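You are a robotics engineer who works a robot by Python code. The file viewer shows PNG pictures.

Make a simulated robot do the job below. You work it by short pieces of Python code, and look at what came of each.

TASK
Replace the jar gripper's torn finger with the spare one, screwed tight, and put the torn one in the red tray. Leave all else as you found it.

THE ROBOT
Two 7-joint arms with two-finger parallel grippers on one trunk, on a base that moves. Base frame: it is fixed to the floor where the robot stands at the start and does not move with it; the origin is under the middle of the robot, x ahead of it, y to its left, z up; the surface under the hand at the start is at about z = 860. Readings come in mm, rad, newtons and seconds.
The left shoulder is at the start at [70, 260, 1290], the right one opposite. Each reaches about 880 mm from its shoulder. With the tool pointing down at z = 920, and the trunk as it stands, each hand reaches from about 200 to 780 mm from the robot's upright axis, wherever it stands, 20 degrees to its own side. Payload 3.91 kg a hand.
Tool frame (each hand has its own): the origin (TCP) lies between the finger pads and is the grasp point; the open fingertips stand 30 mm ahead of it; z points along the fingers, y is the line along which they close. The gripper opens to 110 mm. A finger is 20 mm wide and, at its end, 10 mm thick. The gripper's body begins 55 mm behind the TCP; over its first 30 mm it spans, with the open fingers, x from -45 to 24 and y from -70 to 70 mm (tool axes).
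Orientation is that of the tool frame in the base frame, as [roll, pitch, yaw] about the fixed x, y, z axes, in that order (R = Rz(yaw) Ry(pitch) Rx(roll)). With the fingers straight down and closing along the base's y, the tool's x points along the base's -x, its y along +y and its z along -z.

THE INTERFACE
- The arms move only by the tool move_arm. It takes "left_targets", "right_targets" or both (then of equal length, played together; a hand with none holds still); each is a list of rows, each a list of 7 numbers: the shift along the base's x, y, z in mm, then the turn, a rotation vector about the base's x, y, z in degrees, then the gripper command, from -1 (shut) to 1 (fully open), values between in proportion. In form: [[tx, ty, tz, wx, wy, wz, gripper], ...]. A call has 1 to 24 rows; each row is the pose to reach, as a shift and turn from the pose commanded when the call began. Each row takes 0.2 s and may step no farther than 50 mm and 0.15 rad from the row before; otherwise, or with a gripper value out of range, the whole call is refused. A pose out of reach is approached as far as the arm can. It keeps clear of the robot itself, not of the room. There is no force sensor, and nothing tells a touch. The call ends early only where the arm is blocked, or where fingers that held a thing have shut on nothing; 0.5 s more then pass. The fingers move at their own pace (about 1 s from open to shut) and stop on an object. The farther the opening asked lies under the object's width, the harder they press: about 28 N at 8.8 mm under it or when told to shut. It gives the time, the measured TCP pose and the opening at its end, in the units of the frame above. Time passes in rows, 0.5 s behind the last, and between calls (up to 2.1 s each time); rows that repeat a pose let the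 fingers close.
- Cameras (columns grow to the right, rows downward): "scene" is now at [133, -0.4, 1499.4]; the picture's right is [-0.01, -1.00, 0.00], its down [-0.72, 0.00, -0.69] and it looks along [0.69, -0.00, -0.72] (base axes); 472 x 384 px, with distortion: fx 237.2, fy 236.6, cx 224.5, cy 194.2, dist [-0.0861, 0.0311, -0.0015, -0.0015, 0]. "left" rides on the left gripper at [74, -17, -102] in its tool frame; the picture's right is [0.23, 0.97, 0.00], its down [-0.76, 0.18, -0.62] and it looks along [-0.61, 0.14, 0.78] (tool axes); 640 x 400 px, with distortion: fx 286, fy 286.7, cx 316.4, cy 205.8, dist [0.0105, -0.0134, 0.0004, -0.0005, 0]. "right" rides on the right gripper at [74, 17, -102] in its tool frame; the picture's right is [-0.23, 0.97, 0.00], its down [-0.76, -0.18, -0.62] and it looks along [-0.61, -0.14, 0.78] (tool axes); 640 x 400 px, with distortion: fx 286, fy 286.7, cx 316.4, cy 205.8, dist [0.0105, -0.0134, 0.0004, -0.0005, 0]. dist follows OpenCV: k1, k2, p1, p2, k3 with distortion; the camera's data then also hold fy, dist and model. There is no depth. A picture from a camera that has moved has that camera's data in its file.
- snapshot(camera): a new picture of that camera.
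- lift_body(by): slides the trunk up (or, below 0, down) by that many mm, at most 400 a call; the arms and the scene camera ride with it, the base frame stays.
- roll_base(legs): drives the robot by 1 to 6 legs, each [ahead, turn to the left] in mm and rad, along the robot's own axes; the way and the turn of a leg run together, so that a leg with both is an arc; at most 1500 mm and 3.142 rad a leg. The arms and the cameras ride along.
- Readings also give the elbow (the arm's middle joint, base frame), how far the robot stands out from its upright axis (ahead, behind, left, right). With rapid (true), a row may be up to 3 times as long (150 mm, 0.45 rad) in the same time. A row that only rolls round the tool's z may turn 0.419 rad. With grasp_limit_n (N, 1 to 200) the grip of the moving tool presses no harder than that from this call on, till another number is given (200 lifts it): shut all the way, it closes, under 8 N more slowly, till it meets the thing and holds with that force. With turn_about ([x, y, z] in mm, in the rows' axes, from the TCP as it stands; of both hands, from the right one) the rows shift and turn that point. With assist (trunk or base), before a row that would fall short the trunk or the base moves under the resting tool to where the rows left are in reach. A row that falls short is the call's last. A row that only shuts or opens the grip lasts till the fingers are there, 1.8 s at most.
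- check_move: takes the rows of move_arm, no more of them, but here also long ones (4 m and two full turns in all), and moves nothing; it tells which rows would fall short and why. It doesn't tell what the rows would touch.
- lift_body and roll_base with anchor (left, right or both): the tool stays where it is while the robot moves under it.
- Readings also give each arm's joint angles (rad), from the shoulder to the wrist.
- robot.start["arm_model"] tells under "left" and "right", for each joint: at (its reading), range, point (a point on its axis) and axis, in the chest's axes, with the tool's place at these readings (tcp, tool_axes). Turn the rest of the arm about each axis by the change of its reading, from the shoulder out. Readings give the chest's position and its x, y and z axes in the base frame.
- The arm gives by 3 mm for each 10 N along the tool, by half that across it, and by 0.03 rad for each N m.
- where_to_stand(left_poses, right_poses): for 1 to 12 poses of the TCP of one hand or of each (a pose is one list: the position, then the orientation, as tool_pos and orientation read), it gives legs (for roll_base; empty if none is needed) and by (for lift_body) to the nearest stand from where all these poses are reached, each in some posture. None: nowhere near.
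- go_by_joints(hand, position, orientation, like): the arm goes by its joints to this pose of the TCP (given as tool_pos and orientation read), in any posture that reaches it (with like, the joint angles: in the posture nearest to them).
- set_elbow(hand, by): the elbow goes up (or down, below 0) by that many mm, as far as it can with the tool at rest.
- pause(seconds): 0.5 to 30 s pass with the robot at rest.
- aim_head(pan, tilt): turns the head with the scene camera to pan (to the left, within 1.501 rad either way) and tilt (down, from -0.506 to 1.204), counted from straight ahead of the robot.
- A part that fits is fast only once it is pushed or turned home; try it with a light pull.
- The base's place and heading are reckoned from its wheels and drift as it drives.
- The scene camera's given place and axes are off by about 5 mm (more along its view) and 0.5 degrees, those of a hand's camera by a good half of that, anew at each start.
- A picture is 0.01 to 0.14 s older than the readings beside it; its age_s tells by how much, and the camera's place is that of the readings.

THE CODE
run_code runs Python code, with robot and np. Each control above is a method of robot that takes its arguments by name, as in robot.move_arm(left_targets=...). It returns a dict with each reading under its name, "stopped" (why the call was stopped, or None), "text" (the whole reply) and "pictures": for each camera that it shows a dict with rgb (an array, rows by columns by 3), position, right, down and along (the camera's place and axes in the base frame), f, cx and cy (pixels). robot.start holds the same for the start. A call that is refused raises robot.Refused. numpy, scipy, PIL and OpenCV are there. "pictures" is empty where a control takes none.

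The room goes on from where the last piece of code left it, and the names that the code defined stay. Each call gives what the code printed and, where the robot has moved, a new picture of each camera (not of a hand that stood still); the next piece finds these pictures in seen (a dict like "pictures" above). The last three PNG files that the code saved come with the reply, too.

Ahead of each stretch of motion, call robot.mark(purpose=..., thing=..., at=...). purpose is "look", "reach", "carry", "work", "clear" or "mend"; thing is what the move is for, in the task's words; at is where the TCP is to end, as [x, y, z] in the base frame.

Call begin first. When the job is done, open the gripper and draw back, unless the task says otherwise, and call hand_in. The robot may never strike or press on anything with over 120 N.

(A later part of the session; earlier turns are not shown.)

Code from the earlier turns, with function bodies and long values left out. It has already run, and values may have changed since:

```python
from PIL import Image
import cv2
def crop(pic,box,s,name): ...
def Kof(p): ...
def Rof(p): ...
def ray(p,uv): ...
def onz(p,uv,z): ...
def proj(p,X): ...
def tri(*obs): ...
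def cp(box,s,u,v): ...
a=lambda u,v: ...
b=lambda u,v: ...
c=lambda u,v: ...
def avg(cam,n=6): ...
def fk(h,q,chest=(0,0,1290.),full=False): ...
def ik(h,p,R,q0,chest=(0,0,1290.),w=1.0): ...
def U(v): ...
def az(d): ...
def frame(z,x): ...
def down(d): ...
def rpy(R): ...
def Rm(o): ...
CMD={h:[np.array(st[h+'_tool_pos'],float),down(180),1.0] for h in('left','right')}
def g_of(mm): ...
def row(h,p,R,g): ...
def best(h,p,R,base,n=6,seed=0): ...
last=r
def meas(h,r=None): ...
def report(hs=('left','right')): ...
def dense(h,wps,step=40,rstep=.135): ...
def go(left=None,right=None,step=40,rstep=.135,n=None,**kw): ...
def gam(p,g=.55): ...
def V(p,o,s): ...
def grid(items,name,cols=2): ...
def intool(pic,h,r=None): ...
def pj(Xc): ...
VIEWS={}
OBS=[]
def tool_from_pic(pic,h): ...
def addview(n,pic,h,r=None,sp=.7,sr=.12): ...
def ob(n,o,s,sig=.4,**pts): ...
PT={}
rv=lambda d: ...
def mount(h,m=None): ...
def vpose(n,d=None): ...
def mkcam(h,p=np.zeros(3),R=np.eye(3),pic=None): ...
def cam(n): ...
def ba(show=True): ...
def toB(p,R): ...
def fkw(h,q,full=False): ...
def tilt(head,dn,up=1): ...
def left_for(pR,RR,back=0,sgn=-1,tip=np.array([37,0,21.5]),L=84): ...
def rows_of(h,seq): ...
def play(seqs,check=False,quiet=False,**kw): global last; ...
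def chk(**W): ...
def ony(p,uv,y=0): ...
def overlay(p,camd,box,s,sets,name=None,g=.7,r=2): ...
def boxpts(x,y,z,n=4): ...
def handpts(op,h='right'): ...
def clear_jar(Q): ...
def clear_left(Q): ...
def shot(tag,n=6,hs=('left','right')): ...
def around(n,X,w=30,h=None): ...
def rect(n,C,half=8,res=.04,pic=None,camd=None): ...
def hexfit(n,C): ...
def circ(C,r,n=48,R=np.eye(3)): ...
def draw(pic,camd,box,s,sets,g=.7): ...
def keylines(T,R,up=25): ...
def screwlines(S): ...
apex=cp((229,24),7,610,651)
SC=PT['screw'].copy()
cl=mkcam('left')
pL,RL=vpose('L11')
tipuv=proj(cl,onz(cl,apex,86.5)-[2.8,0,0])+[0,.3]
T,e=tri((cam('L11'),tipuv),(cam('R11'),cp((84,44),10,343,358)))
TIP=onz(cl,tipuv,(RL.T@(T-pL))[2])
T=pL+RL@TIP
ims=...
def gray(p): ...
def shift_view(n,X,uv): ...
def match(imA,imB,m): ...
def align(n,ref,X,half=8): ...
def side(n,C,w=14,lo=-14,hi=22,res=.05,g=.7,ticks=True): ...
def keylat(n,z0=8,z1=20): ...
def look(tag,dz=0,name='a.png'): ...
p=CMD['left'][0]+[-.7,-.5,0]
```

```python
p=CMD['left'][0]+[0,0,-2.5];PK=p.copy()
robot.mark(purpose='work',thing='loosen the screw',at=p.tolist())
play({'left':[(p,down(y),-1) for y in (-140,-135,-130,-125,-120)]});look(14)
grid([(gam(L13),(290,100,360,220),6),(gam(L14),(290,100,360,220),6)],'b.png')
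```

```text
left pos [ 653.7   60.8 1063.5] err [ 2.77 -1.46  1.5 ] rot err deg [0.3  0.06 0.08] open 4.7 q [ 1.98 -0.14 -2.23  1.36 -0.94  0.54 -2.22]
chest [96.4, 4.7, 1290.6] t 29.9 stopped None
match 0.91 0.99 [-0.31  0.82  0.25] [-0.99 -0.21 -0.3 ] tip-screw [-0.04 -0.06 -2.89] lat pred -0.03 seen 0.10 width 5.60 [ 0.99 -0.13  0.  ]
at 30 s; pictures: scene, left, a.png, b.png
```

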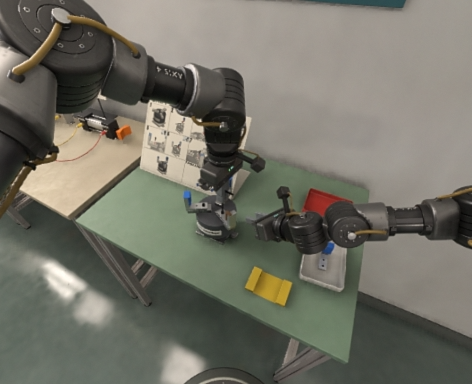

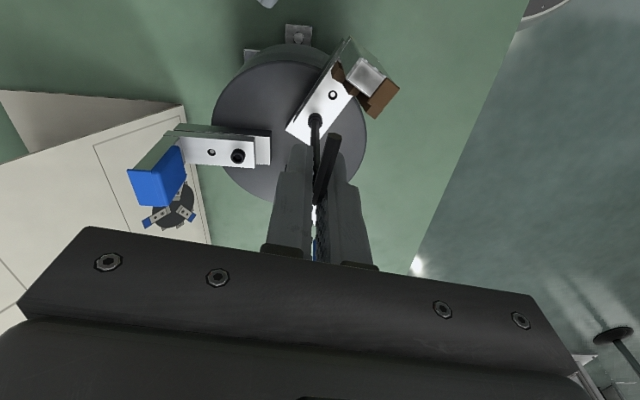

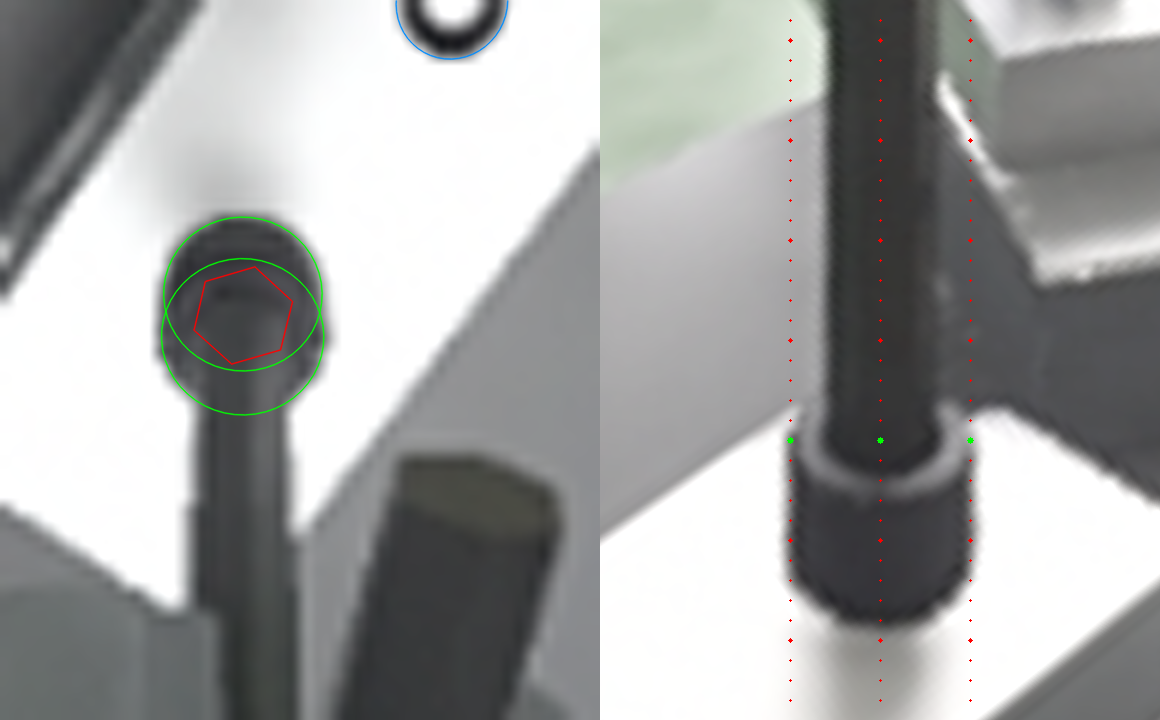

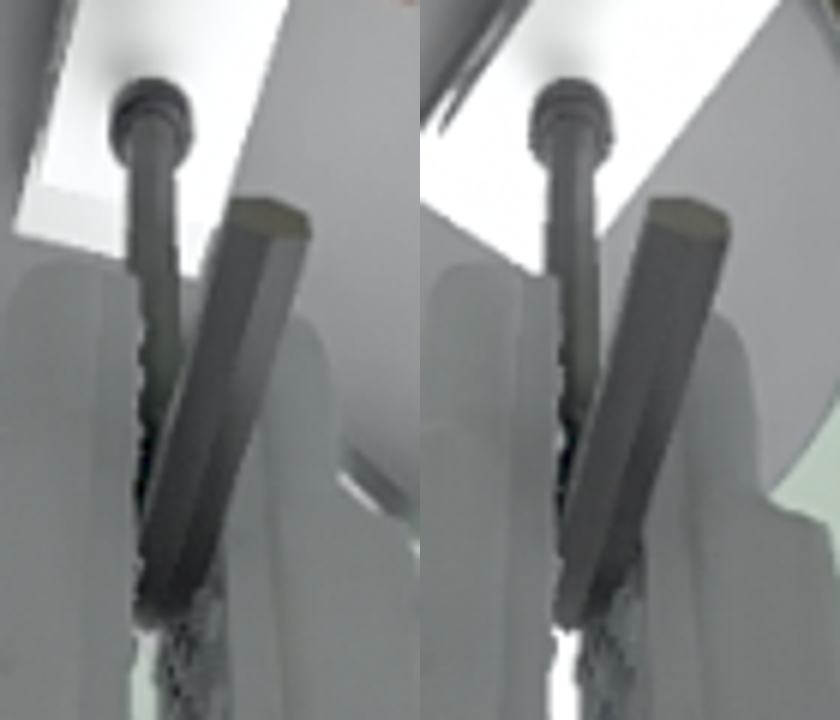

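```python
def armpos(pic):
    im=gray(pic)[130:146,322:348];A_=gray(L13)[130:146,322:348]
    return im
def twist(pic):
    g=cv2.resize(gray(pic)[135:141,325:350],None,fx=20,fy=1,interpolation=cv2.INTER_CUBIC).mean(0);return 325+(240+np.gradient(g)[240:].argmax())/20
print(twist(L13),twist(L14))
play({'left':[(PK,down(y),-1) for y in np.arange(-115,-79,5)]});look(15);print(twist(L15))
grid([(gam(L14),(290,100,360,220),6),(gam(L15),(290,100,360,220),6)],'b.png')
```

```text
341.5 341.5
left pos [ 653.4   61.1 1063.6] err [ 2.47 -1.16  1.6 ] rot err deg [ 0.07 -0.08 -0.16] open 4.7 q [ 1.92 -0.1  -2.09  1.33 -1.1   0.46 -1.61]
chest [96.2, 4.5, 1290.6] t 31.8 stopped None
match 0.87 0.99 [-0.45  0.43  0.24] [ 0.22 -0.51 -0.65] tip-screw [-0.04 -0.12 -2.8 ] lat pred -0.03 seen 0.15 width 5.60 [ 0.99 -0.13  0.  ]
341.75
at 32 s; pictures: scene, left, a.png, b.png
```

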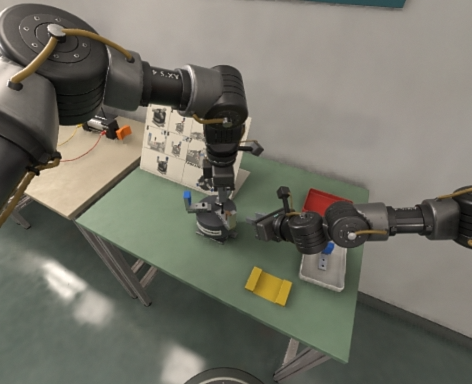

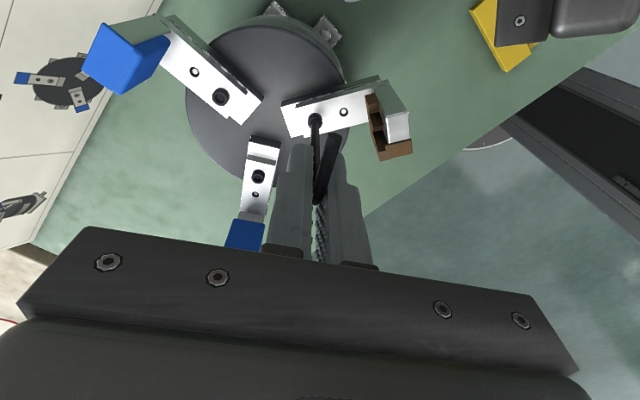

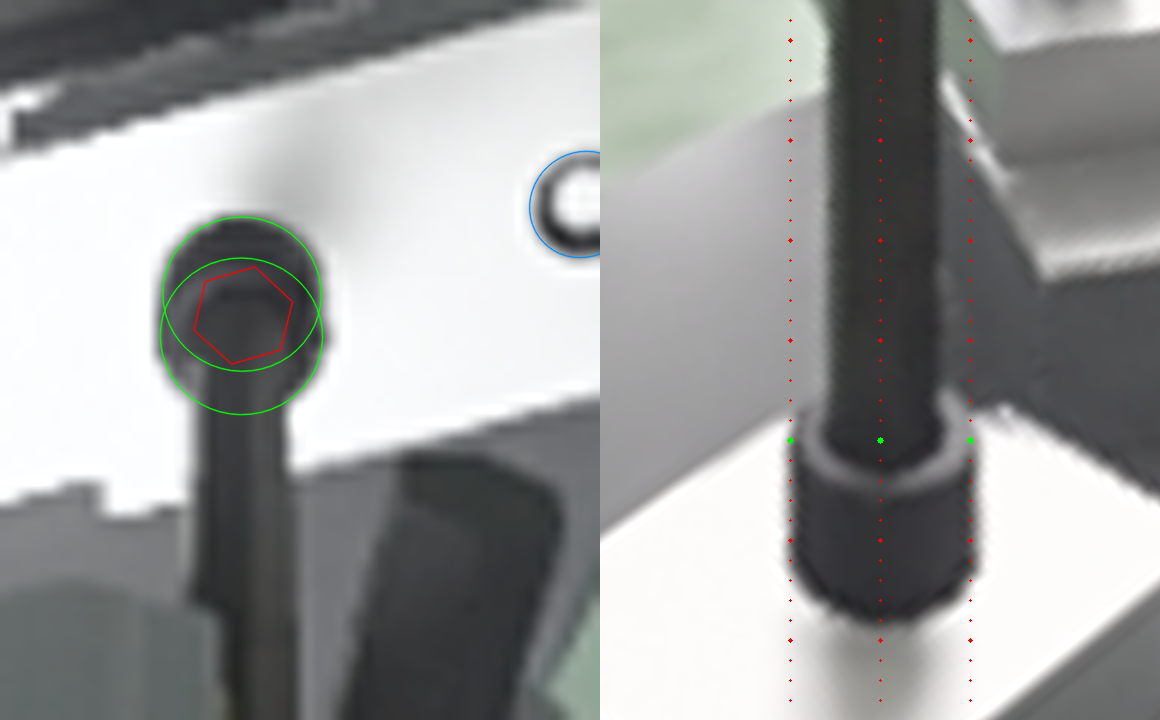

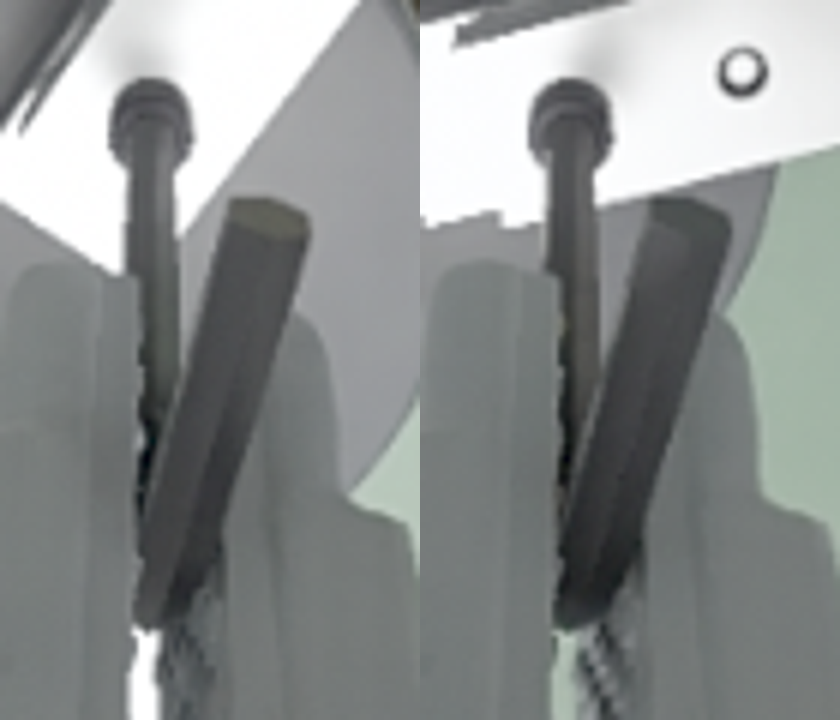

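```python
play({'left':[(PK,down(y),-1) for y in np.arange(-60,161,20)]});look(16);print(twist(L16));print(last['text'])
def strip(names,name='b.png'):
    Image.fromarray(np.hstack([side(n,SC,7,-14,22)[0] for n in names])).save(name)
strip(['R13','R14','R15','R16'])
```

```text
left pos [ 652.4   61.3 1063.5] err [ 1.47 -0.96  1.5 ] rot err deg [-0.01 -0.3  -0.09] open 4.7 q [ 1.84 -0.07 -1.95  1.3  -1.25  0.36  2.5 ]
chest [96.0, 4.6, 1291.1] t 34.6 stopped None
match 0.91 0.99 [ 1.43 -0.69  0.54] [ 0.22 -0.51 -0.65] tip-screw [ 0.18 -0.36 -2.74] lat pred 0.22 seen 0.10 width 5.60 [ 0.99 -0.13  0.  ]
342.05
time_s: 34.6
left_tool_pos: [652.4, 61.3, 1063.5]
left_orientation: [3.14, 0.005, 2.791]
left_opening: 4.7
left_joint angles: [1.845, -0.075, -1.948, 1.297, -1.255, 0.365, 2.499]
left_elbow: [509.9, 249.1, 1381.6]
right_tool_pos: [652.1, -40.7, 960.1]
right_orientation: [-3.022, -0.931, 0.552]
right_opening: 23.9
right_joint angles: [1.258, 0.665, -1.848, 2.026, -0.162, -0.82, -1.445]
right_elbow: [509.9, -424.9, 1187.5]
left joints allow a turn about the tool's z of: [5.934, -0.524]
trunk travel left (down, up): [-800.0, 140.0]
robot x, y, heading: [97.9, 8.1, 0.106]
stands out: [606.0, 284.0, 323.0, 543.0]
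chest position: [96.0, 4.6, 1291.1]
chest axes: [[0.995, 0.0995, 0.0002], [-0.0995, 0.995, 0.0], [-0.0001, 0.0, 1.0]]
head pan, tilt: [-0.005, 0.808]
at 35 s; pictures: scene, left, a.png, b.png
```

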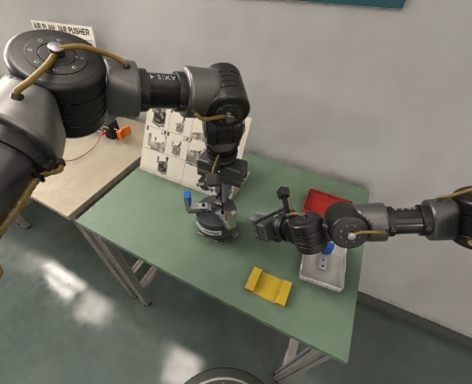

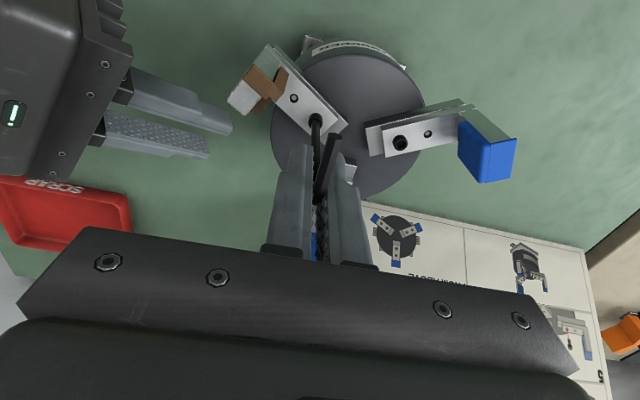

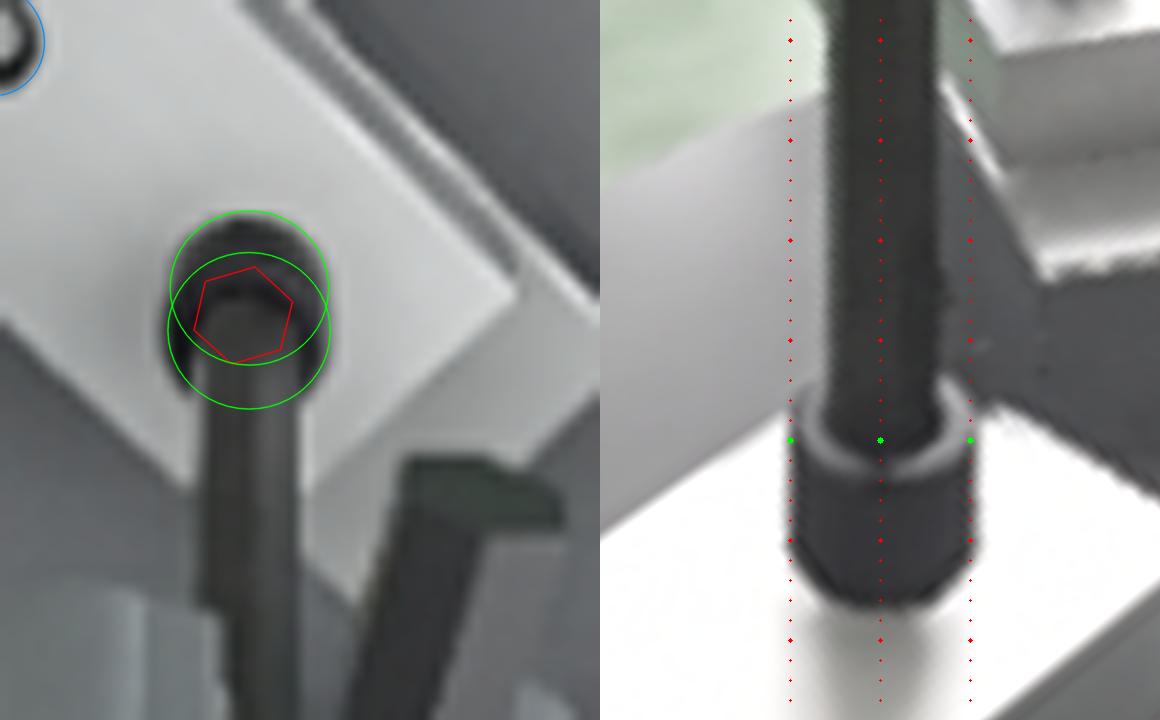

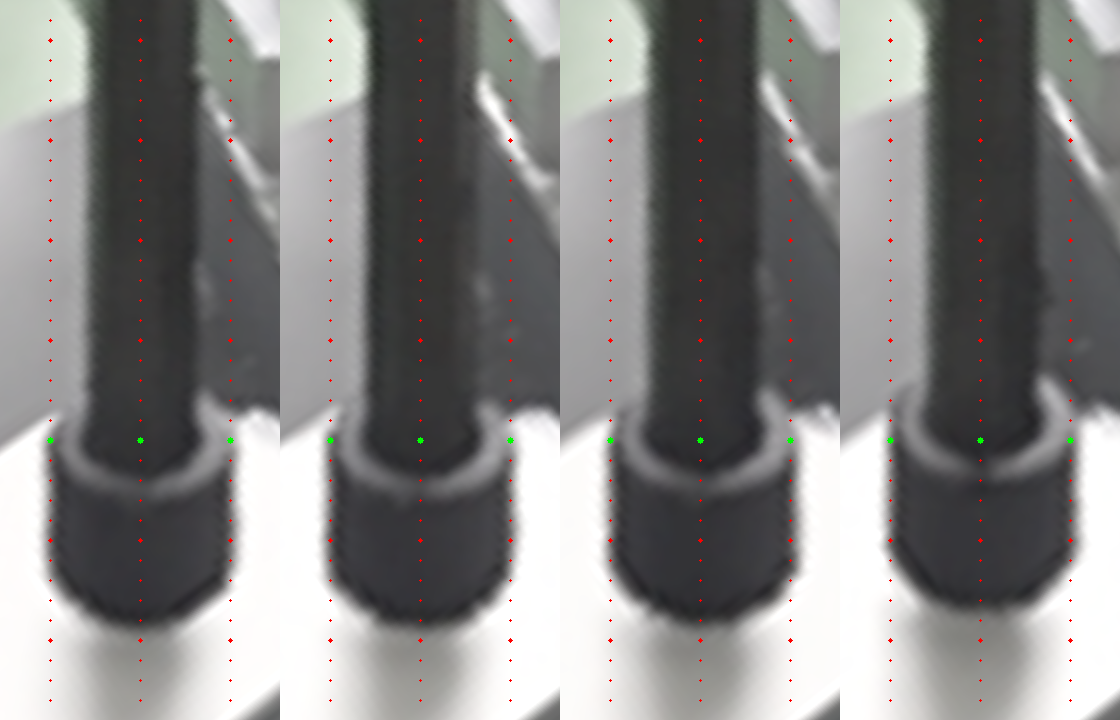

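```python
def headz(n):
    T_=side('R13',SC,4.2,-6,-.5,ticks=False)[0].astype(np.float32).mean(2);I=side(n,SC,5.7,-9,16,ticks=False)[0].astype(np.float32).mean(2)
    r=cv2.matchTemplate(I,T_,cv2.TM_CCOEFF_NORMED);j,i=np.unravel_index(r.argmax(),r.shape);return round(16-j*.05+.5,2),round(i*.05-1.5,2),round(float(r.max()),2)
print([headz(n) for n in('R13','R14','R15','R16')])
DZ=headz('R16')[0];Z0=1067.9;TURN=300
def rewind(y0,y1,up=3.5):
    p=CMD['left'][0].copy();p[2]=Z0+DZ+up
    ys=np.linspace(y0,y1,int(np.ceil(abs(y1-y0)/23.5))+1)
    return play({'left':[((p+CMD['left'][0])/2,down(y0),-1)]+[(p,down(y),-1) for y in ys]+[(p+[0,0,1.2-up],down(y1),-1)]})
robot.mark(purpose='work',thing='loosen the screw',at=[*PK[:2],Z0+DZ+1.2])
rewind(160,-140);off=look(17,DZ);print(headz('R17'))
```

```text
[(np.float64(0.0), np.float64(0.0), 1.0), (np.float64(0.0), np.float64(-0.05), 0.99), (np.float64(0.25), np.float64(0.1), 0.99), (np.float64(0.9), np.float64(0.1), 0.98)]
left pos [ 652.4   60.9 1068.8] err [ 1.47 -1.36 -1.2 ] rot err deg [-0.22 -0.33  0.08] open 4.7 q [ 2.04 -0.15 -2.3   1.4  -0.83  0.58 -2.5 ]
chest [96.7, 3.9, 1290.1] t 38.2 stopped None
match 0.96 0.99 [0.66 0.63 0.26] [ 0.27 -0.49 -0.63] tip-screw [ 0.14 -0.85  2.97] lat pred 0.24 seen 0.42 width 5.55 [ 0.99 -0.12  0.  ]
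(np.float64(0.9), np.float64(0.2), 0.97)
at 38 s; pictures: scene, left, a.png
```

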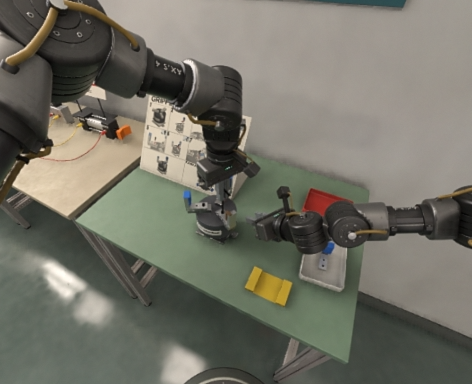

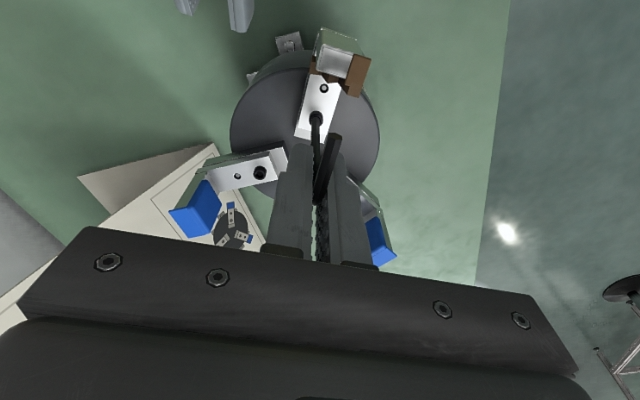

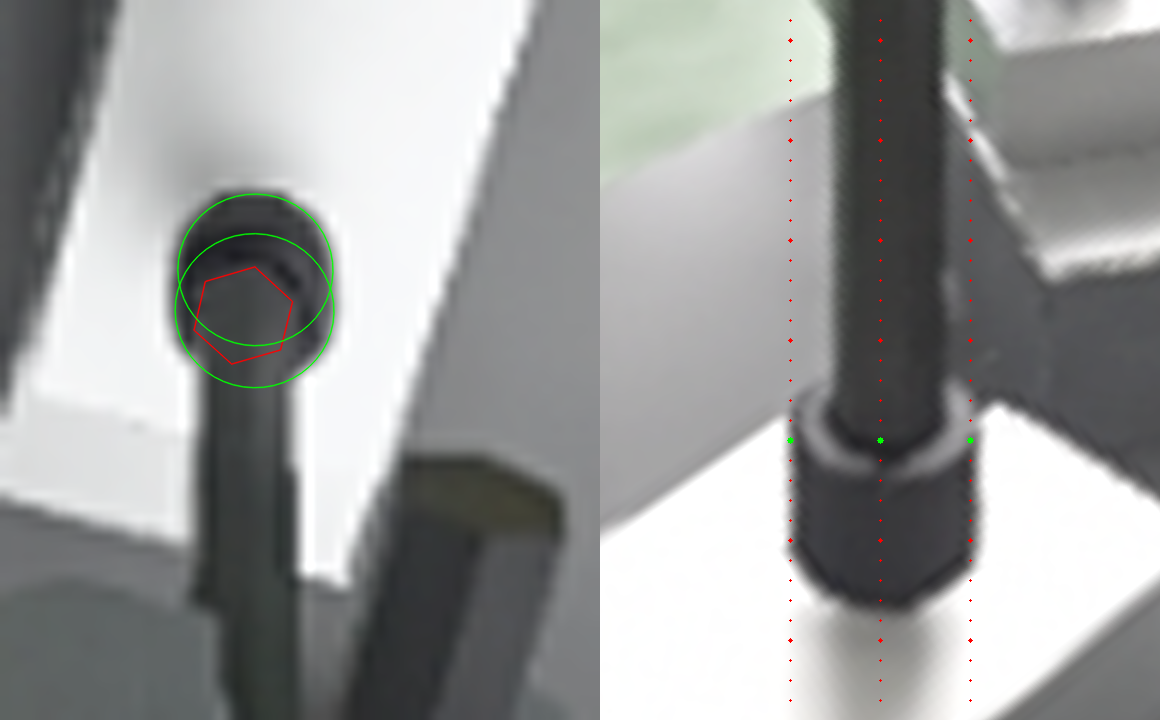

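```python
def seat(off,y,k=.65,depth=5.3):
    p=CMD['left'][0].copy();p[:2]-=k*off[:2];zs=np.linspace(p[2],Z0+DZ-depth,4);zs[0]-=.3
    return play({'left':[(np.r_[p[:2],z],down(y),-1) for z in zs]})
def turn(y0,y1,dz,step=23.5):
    p=CMD['left'][0].copy();n=int(np.ceil(abs(y1-y0)/step))
    return play({'left':[(p,down(y0+(y1-y0)*i/n),-1) for i in range(1,n+1)]})
seat(off,-140);o2=look(18,DZ,'b.png')
if o2[2]-DZ<-1.8:
    turn(-140,160,0);TURN+=300;look(19,DZ+.83);print(headz('R19'))
```

```text
left pos [ 654.4   61.5 1063.4] err [ 3.56 -1.32 -0.1 ] rot err deg [-0.21 -0.25  0.26] open 4.7 q [ 2.03 -0.15 -2.31  1.4  -0.82  0.57 -2.5 ]
chest [96.2, 3.5, 1290.1] t 39.3 stopped None
match 0.92 0.99 [0.02 0.75 0.19] [ 0.22 -0.47 -0.6 ] tip-screw [ 0.18  0.03 -3.27] lat pred 0.18 seen 0.17 width 5.55 [ 0.99 -0.13  0.  ]
left pos [ 652.2   62.5 1065.6] err [ 1.36 -0.32  2.1 ] rot err deg [-0.22 -0.17  0.43] open 4.7 q [ 1.84 -0.07 -1.93  1.29 -1.27  0.35  2.5 ]
chest [95.8, 4.7, 1290.1] t 42.4 stopped None
match 0.9 0.99 [ 0.8  -0.46  0.31] [ 0.32 -0.53 -0.67] tip-screw [-0.18 -0.08 -0.72] lat pred -0.16 seen 0.15 width 5.60 [ 0.99 -0.13  0.  ]
(np.float64(1.8), np.float64(0.15), 0.97)
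at 42 s; pictures: scene, left, b.png, a.png
```

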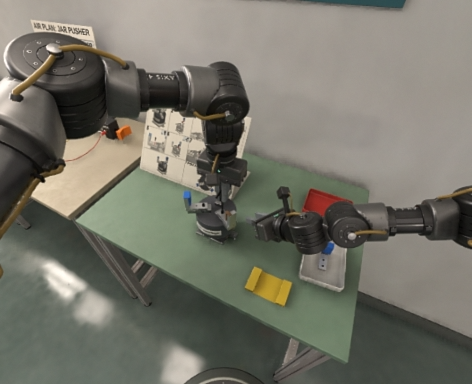

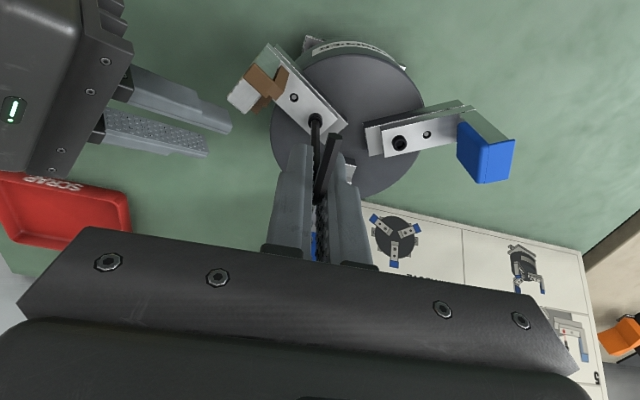

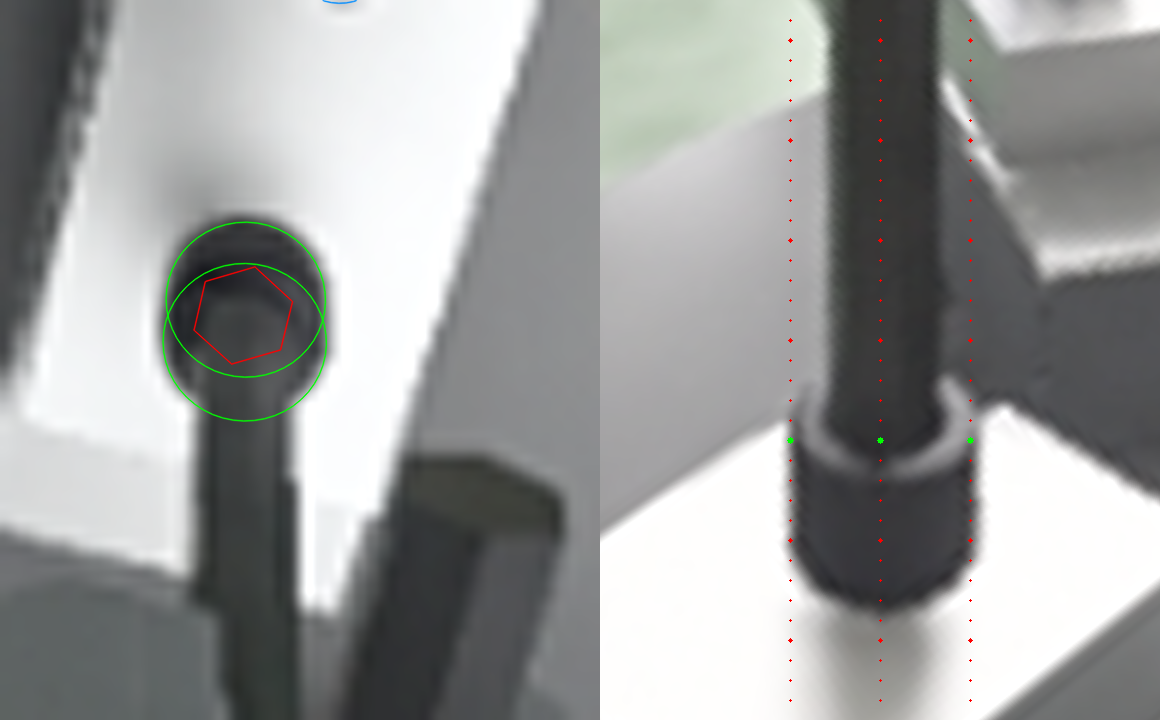

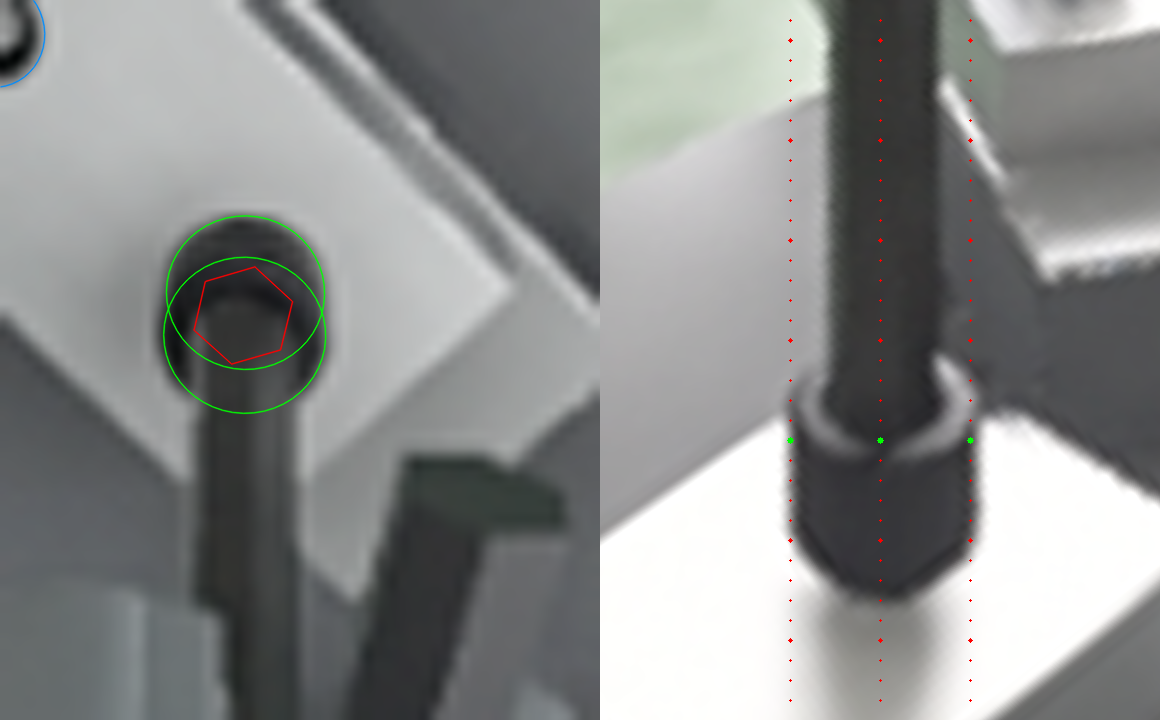

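```python
DZ=headz('R19')[0];TAG=19;HIST=[(300,.9),(600,1.8)]
def seat_turn(off,y0,y1,k=.65,depth=5.3,dz=0,step=23.5):
    p=CMD['left'][0].copy();p[:2]-=k*off[:2];zs=np.linspace(p[2],Z0+DZ-depth,4);zs[0]-=.3;n=int(np.ceil(abs(y1-y0)/step))
    return play({'left':[(np.r_[p[:2],z],down(y0),-1) for z in zs]+[(np.r_[p[:2],zs[-1]],down(y0+(y1-y0)*i/n),-1) for i in range(1,n+1)]})
def out_strokes(N):
    global DZ,TAG,TURN
    names=[]
    for i in range(N):
        robot.mark(purpose='work',thing='unscrew the screw',at=[*map(float,PK[:2]),float(Z0+DZ-5.3)])
        if not rewind(160,-140): break
        TAG+=1;off=look(TAG,DZ);hz=headz('R%d'%TAG);print('HEAD before',np.array(hz));names.append('R%d'%TAG)
        if abs(hz[0]-DZ)>.4 or abs(hz[1]-.15)>.4 or np.linalg.norm(off[:2])>1.6: print('odd');break
        if not seat_turn(off,-140,160): break
        TURN+=300;TAG+=1;o=look(TAG,DZ+.83);hz=headz('R%d'%TAG);print('HEAD after',TURN,np.array(hz));names.append('R%d'%TAG);HIST.append((TURN,hz[0]))
        rise=hz[0]-DZ;DZ=hz[0]
        if rise<.62: print('no full rise');break
    strip(names[-4:])
out_strokes(2)
```

```text
left pos [ 653.2   62.8 1068.2] err [ 2.36 -0.02 -2.7 ] rot err deg [-0.07 -0.06  0.2 ] open 4.7 q [ 2.03 -0.15 -2.29  1.4  -0.84  0.58 -2.51]
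chest [97.8, 3.9, 1289.1] t 46.1 stopped None
match 0.97 0.99 [-0.07  0.48  0.1 ] [ 0.22 -0.51 -0.65] tip-screw [-0.25  1.38  2.94] lat pred -0.42 seen -0.33 width 5.45 [ 0.99 -0.12  0.  ]
HEAD before [1.8  0.1  0.96]
left pos [ 652.2   60.4 1065.6] err [ 1.2  -1.52  1.2 ] rot err deg [-0.09 -0.52  0.26] open 4.7 q [ 1.86 -0.08 -1.97  1.31 -1.23  0.38  2.52]
chest [97.4, 4.8, 1289.7] t 50.1 stopped None
match 0.91 0.98 [0.77 0.08 0.24] [ 0.17 -0.47 -0.6 ] tip-screw [-0.06 -0.26 -0.38] lat pred -0.03 seen -0.00 width 5.60 [ 0.99 -0.13  0.  ]
HEAD after 900 [2.55 0.05 0.98]
left pos [ 653.    60.4 1070.7] err [ 2.   -1.52 -0.95] rot err deg [-0.    0.15 -0.03] open 4.7 q [ 2.03 -0.15 -2.29  1.39 -0.85  0.58 -2.52]
chest [97.7, 5.2, 1290.7] t 53.8 stopped None
match 0.98 0.99 [0.35 1.07 0.32] [-0.2  -0.03 -0.05] tip-screw [-0.38 -0.66  4.25] lat pred -0.30 seen -0.20 width 5.60 [ 0.99 -0.13  0.  ]
HEAD before [2.6  0.1  0.98]
left pos [ 653.6   60.8 1066.7] err [ 2.35 -1.55  1.55] rot err deg [0.01 0.12 0.2 ] open 4.7 q [ 1.86 -0.08 -1.96  1.29 -1.25  0.39  2.5 ]
chest [97.0, 5.0, 1290.2] t 57.7 stopped None
match 0.91 0.99 [0.1  0.2  0.01] [0.58 0.4  0.54] tip-screw [ 0.14 -0.21 -0.02] lat pred 0.16 seen 0.20 width 5.50 [ 0.99 -0.13  0.  ]
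HEAD after 1200 [3.35 0.1  0.97]
at 58 s; pictures: scene, a.png, b.png
```

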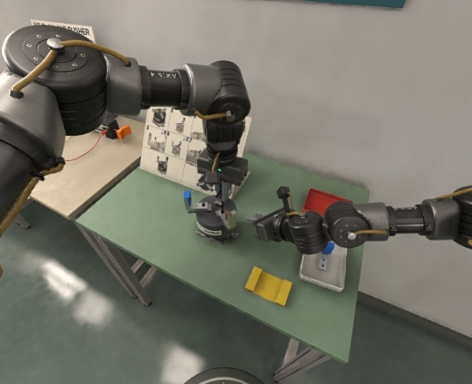

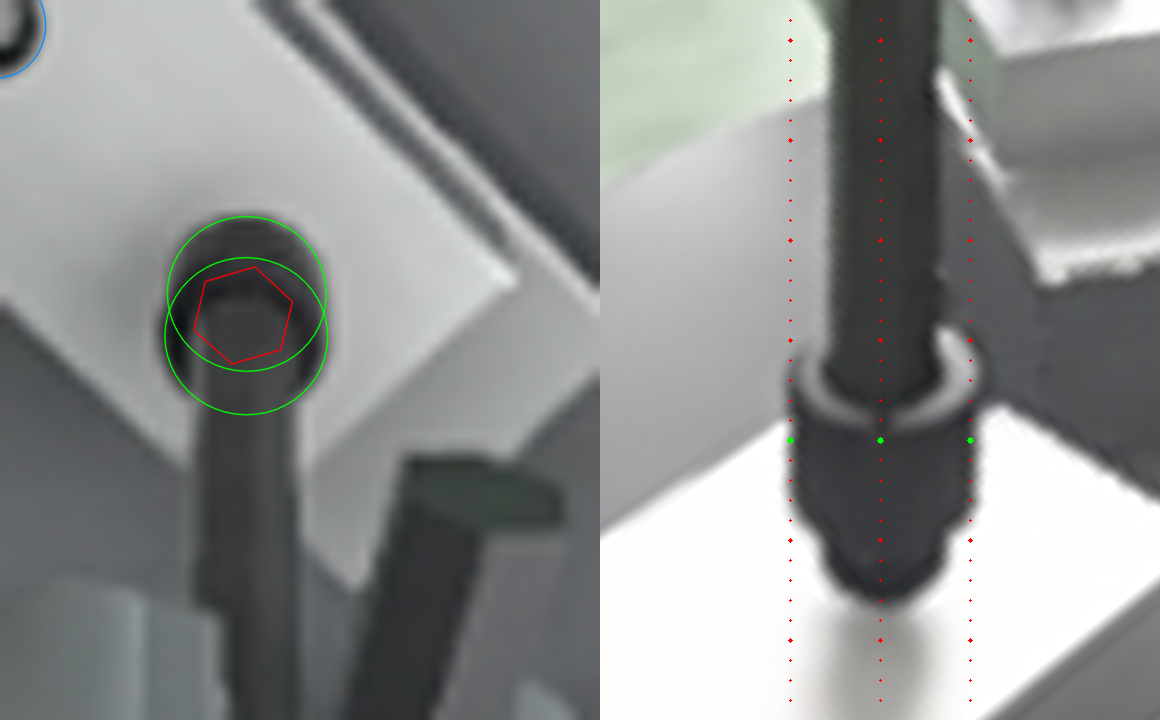

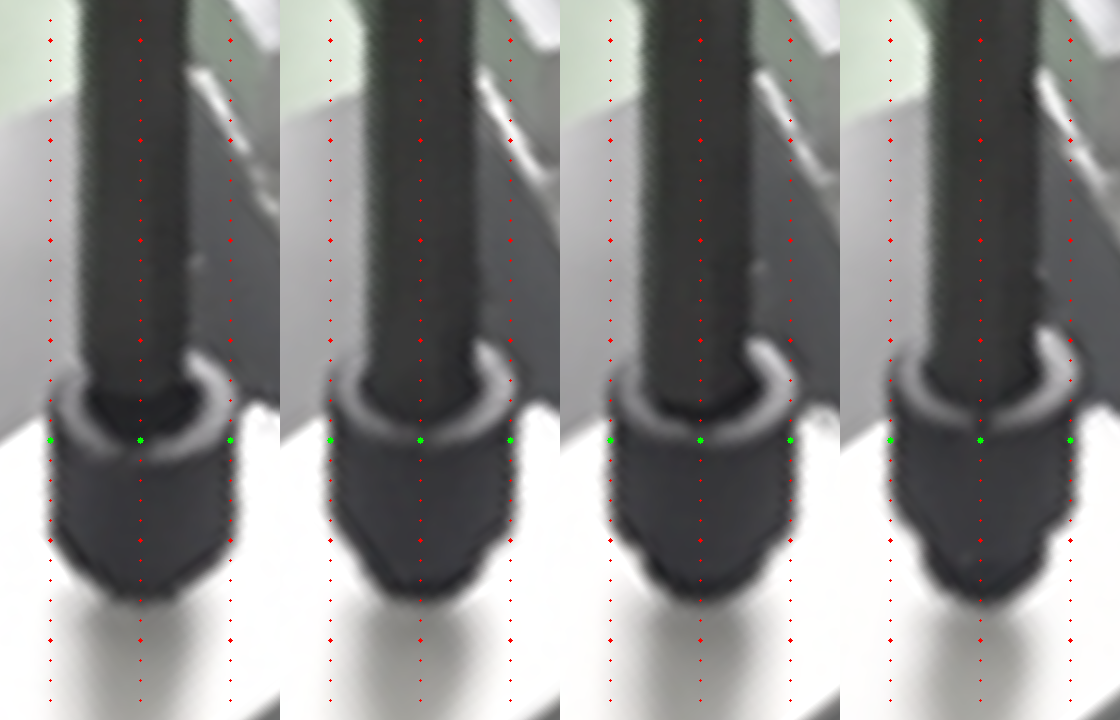

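```python
out_strokes(2)
```

```text
left pos [ 654.    62.5 1071.1] err [ 2.75  0.15 -1.35] rot err deg [ 0.12 -0.2   0.08] open 4.7 q [ 2.02 -0.14 -2.26  1.39 -0.89  0.56 -2.54]
chest [96.4, 3.7, 1290.0] t 61.4 stopped None
match 0.98 1.0 [ 0.55 -0.26  0.02] [0.64 0.39 0.52] tip-screw [ 0.94 -0.31  5.18] lat pred 0.97 seen 0.92 width 5.55 [ 0.99 -0.12  0.  ]
HEAD before [3.4  0.15 0.93]
left pos [ 652.5   60.9 1067.8] err [ 1.86 -1.65  1.85] rot err deg [ 0.16 -0.49 -0.03] open 4.7 q [ 1.84 -0.08 -1.94  1.29 -1.27  0.36  2.5 ]
chest [97.1, 4.6, 1292.2] t 65.2 stopped None
match 0.91 0.98 [ 0.8  -0.56  0.32] [0.63 0.4  0.54] tip-screw [-0.12 -0.35  1.54] lat pred -0.07 seen -0.00 width 5.50 [ 0.99 -0.13  0.  ]
HEAD after 1500 [4.25 0.   0.97]
left pos [ 653.    61.  1073.4] err [ 2.36 -1.55  0.05] rot err deg [0.04 0.18 0.08] open 4.7 q [ 2.04 -0.15 -2.3   1.39 -0.84  0.59 -2.52]
chest [96.5, 4.4, 1290.1] t 68.7 stopped None
match 0.99 0.99 [1.14 0.81 0.37] [0.53 0.44 0.59] tip-screw [0.16 0.41 6.6 ] lat pred 0.10 seen 0.12 width 5.55 [ 0.99 -0.13  0.  ]
HEAD before [4.3  0.1  0.97]
left pos [ 653.1   61.9 1067.5] err [ 2.56 -0.38  0.65] rot err deg [-0.22 -0.35  0.26] open 4.7 q [ 1.87 -0.08 -1.97  1.31 -1.23  0.39  2.52]
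chest [97.4, 4.2, 1290.7] t 72.6 stopped None
match 0.91 0.99 [ 0.76 -0.27  0.27] [0.64 0.34 0.47] tip-screw [ 0.18 -0.42  1.62] lat pred 0.23 seen 0.05 width 5.60 [ 0.99 -0.13  0.  ]
HEAD after 1800 [5.1  0.   0.97]
at 73 s; pictures: scene, a.png, b.png
```

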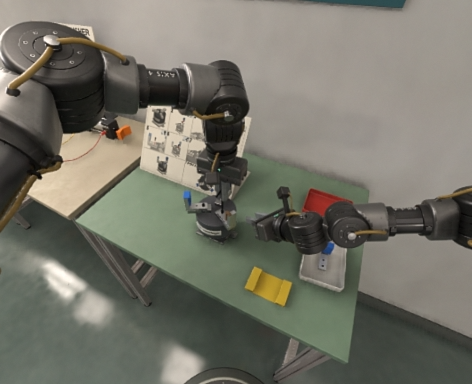

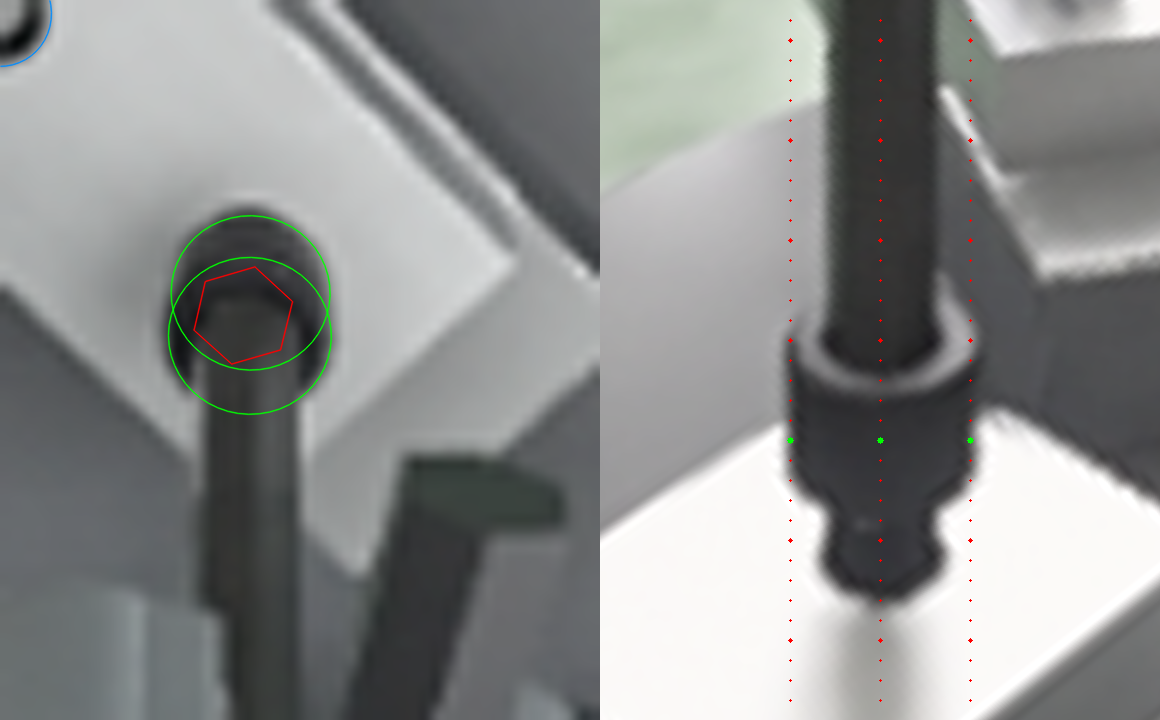

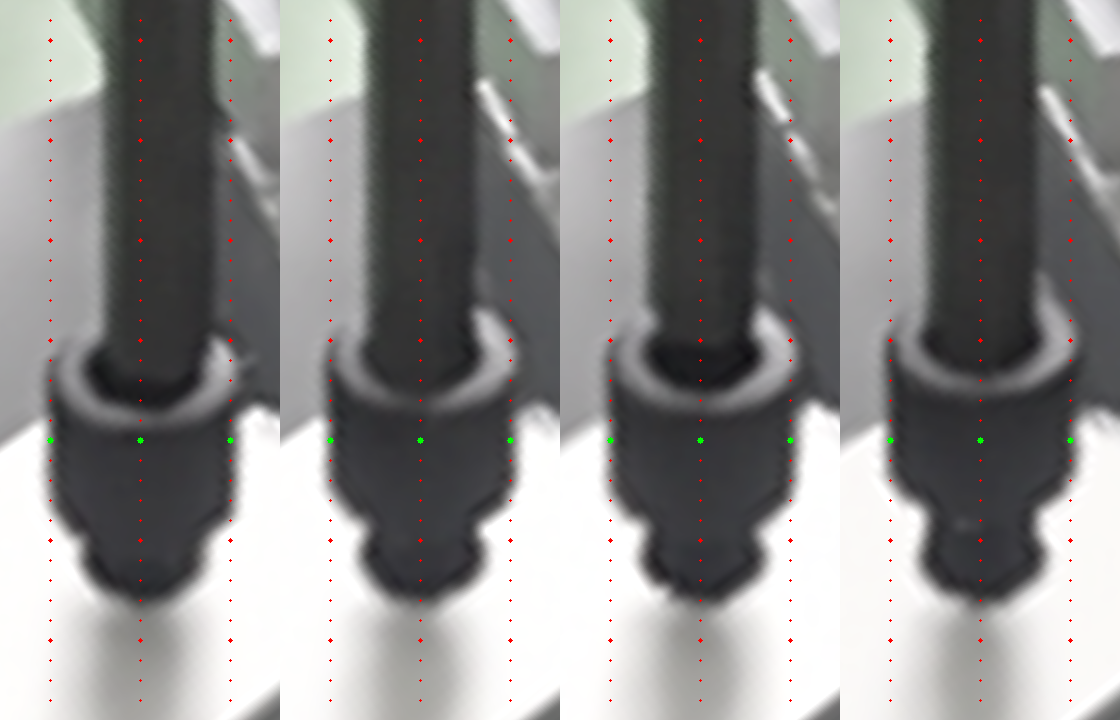

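```python
out_strokes(2)
```

```text
left pos [ 652.3   61.9 1072.9] err [ 1.76 -0.38 -1.3 ] rot err deg [0.03 0.02 0.03] open 4.7 q [ 2.03 -0.15 -2.27  1.4  -0.88  0.57 -2.53]
chest [97.6, 4.7, 1290.5] t 76.2 stopped None
match 0.97 0.99 [0.54 0.03 0.09] [0.69 0.35 0.47] tip-screw [-1.14 -0.01  7.07] lat pred -1.13 seen -1.15 width 5.50 [ 0.99 -0.13  0.  ]
HEAD before [5.1  0.   0.94]
left pos [ 651.9   61.9 1068. ] err [ 0.61 -0.38  0.3 ] rot err deg [ 0.12 -0.29  0.14] open 4.7 q [ 1.87 -0.08 -1.97  1.31 -1.24  0.39  2.52]
chest [96.6, 5.0, 1291.1] t 80.1 stopped None
match 0.91 0.98 [ 1.12 -0.6   0.42] [0.68 0.38 0.52] tip-screw [-0.39 -0.29  2.38] lat pred -0.35 seen -0.38 width 5.55 [ 0.99 -0.13  0.  ]
HEAD after 2100 [ 5.   -0.3   0.96]
no full rise
at 80 s; pictures: scene, a.png, b.png
```

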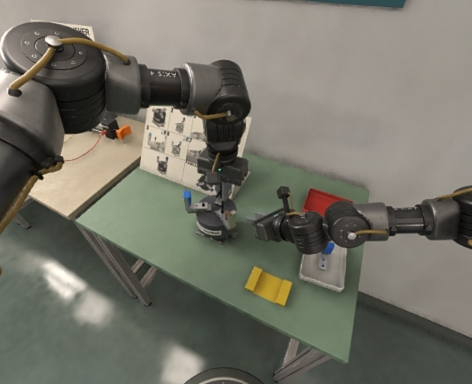

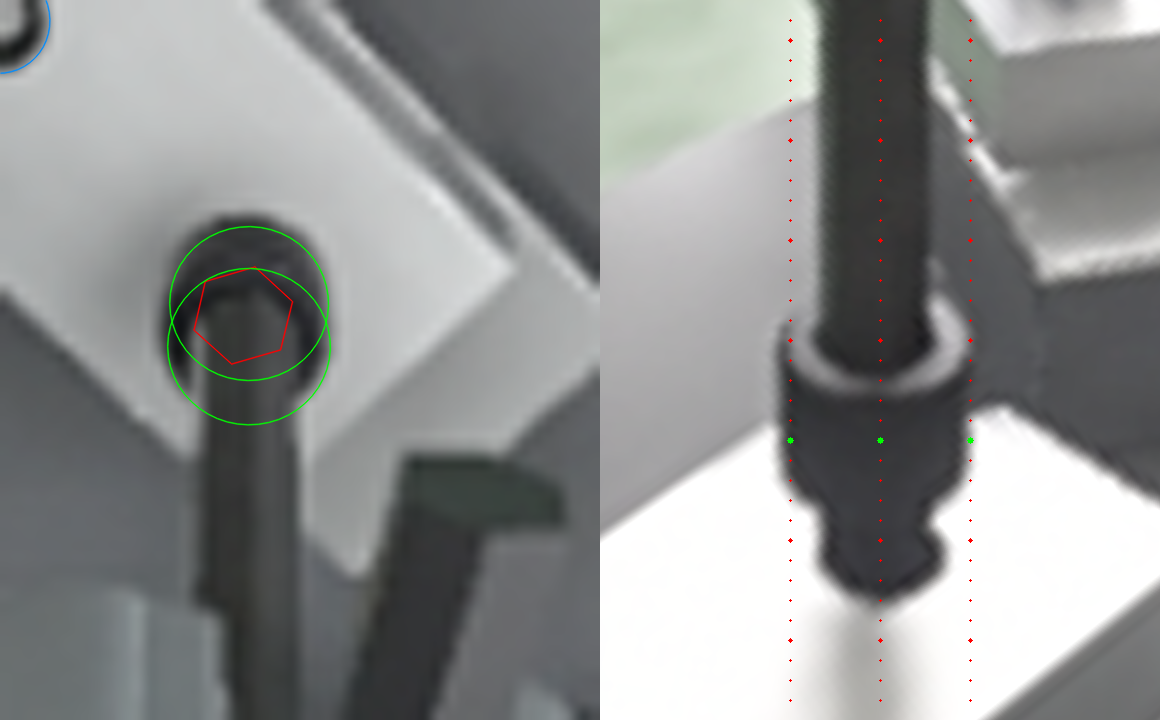

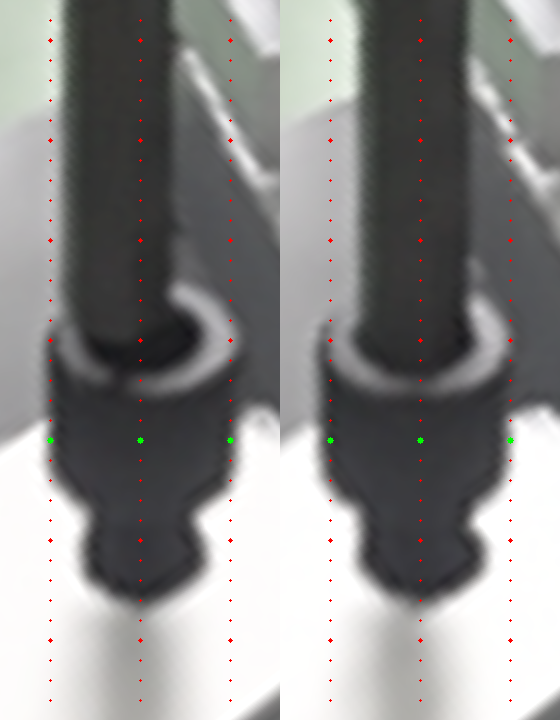

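```python
p=CMD['left'][0].copy();PKf=p.copy()
robot.mark(purpose='clear',thing='hex key from the screw',at=(p+[0,0,25]).tolist())
play({'left':[(p+[0,0,z],down(160),-1) for z in (3,7,14,25)]});TAG+=1;look(TAG,5);print(headz('R%d'%TAG),TAG)
```

```text
left pos [ 652.    60.1 1093.5] err [ 0.71 -2.18  0.8 ] rot err deg [-0.38 -0.11 -0.15] open 4.7 q [ 1.9  -0.07 -1.94  1.3  -1.27  0.43  2.5 ]
chest [96.7, 5.1, 1291.1] t 81.3 stopped None
match 0.91 0.99 [ 1.35 -0.06  0.38] [0.68 0.38 0.52] tip-screw [-0.81 -1.12 27.77] lat pred -0.66 seen 0.55 width 5.20 [ 0.99 -0.13  0.  ]
(np.float64(5.1), np.float64(-0.25), 0.91) 30
at 81 s; pictures: scene, left, a.png
```

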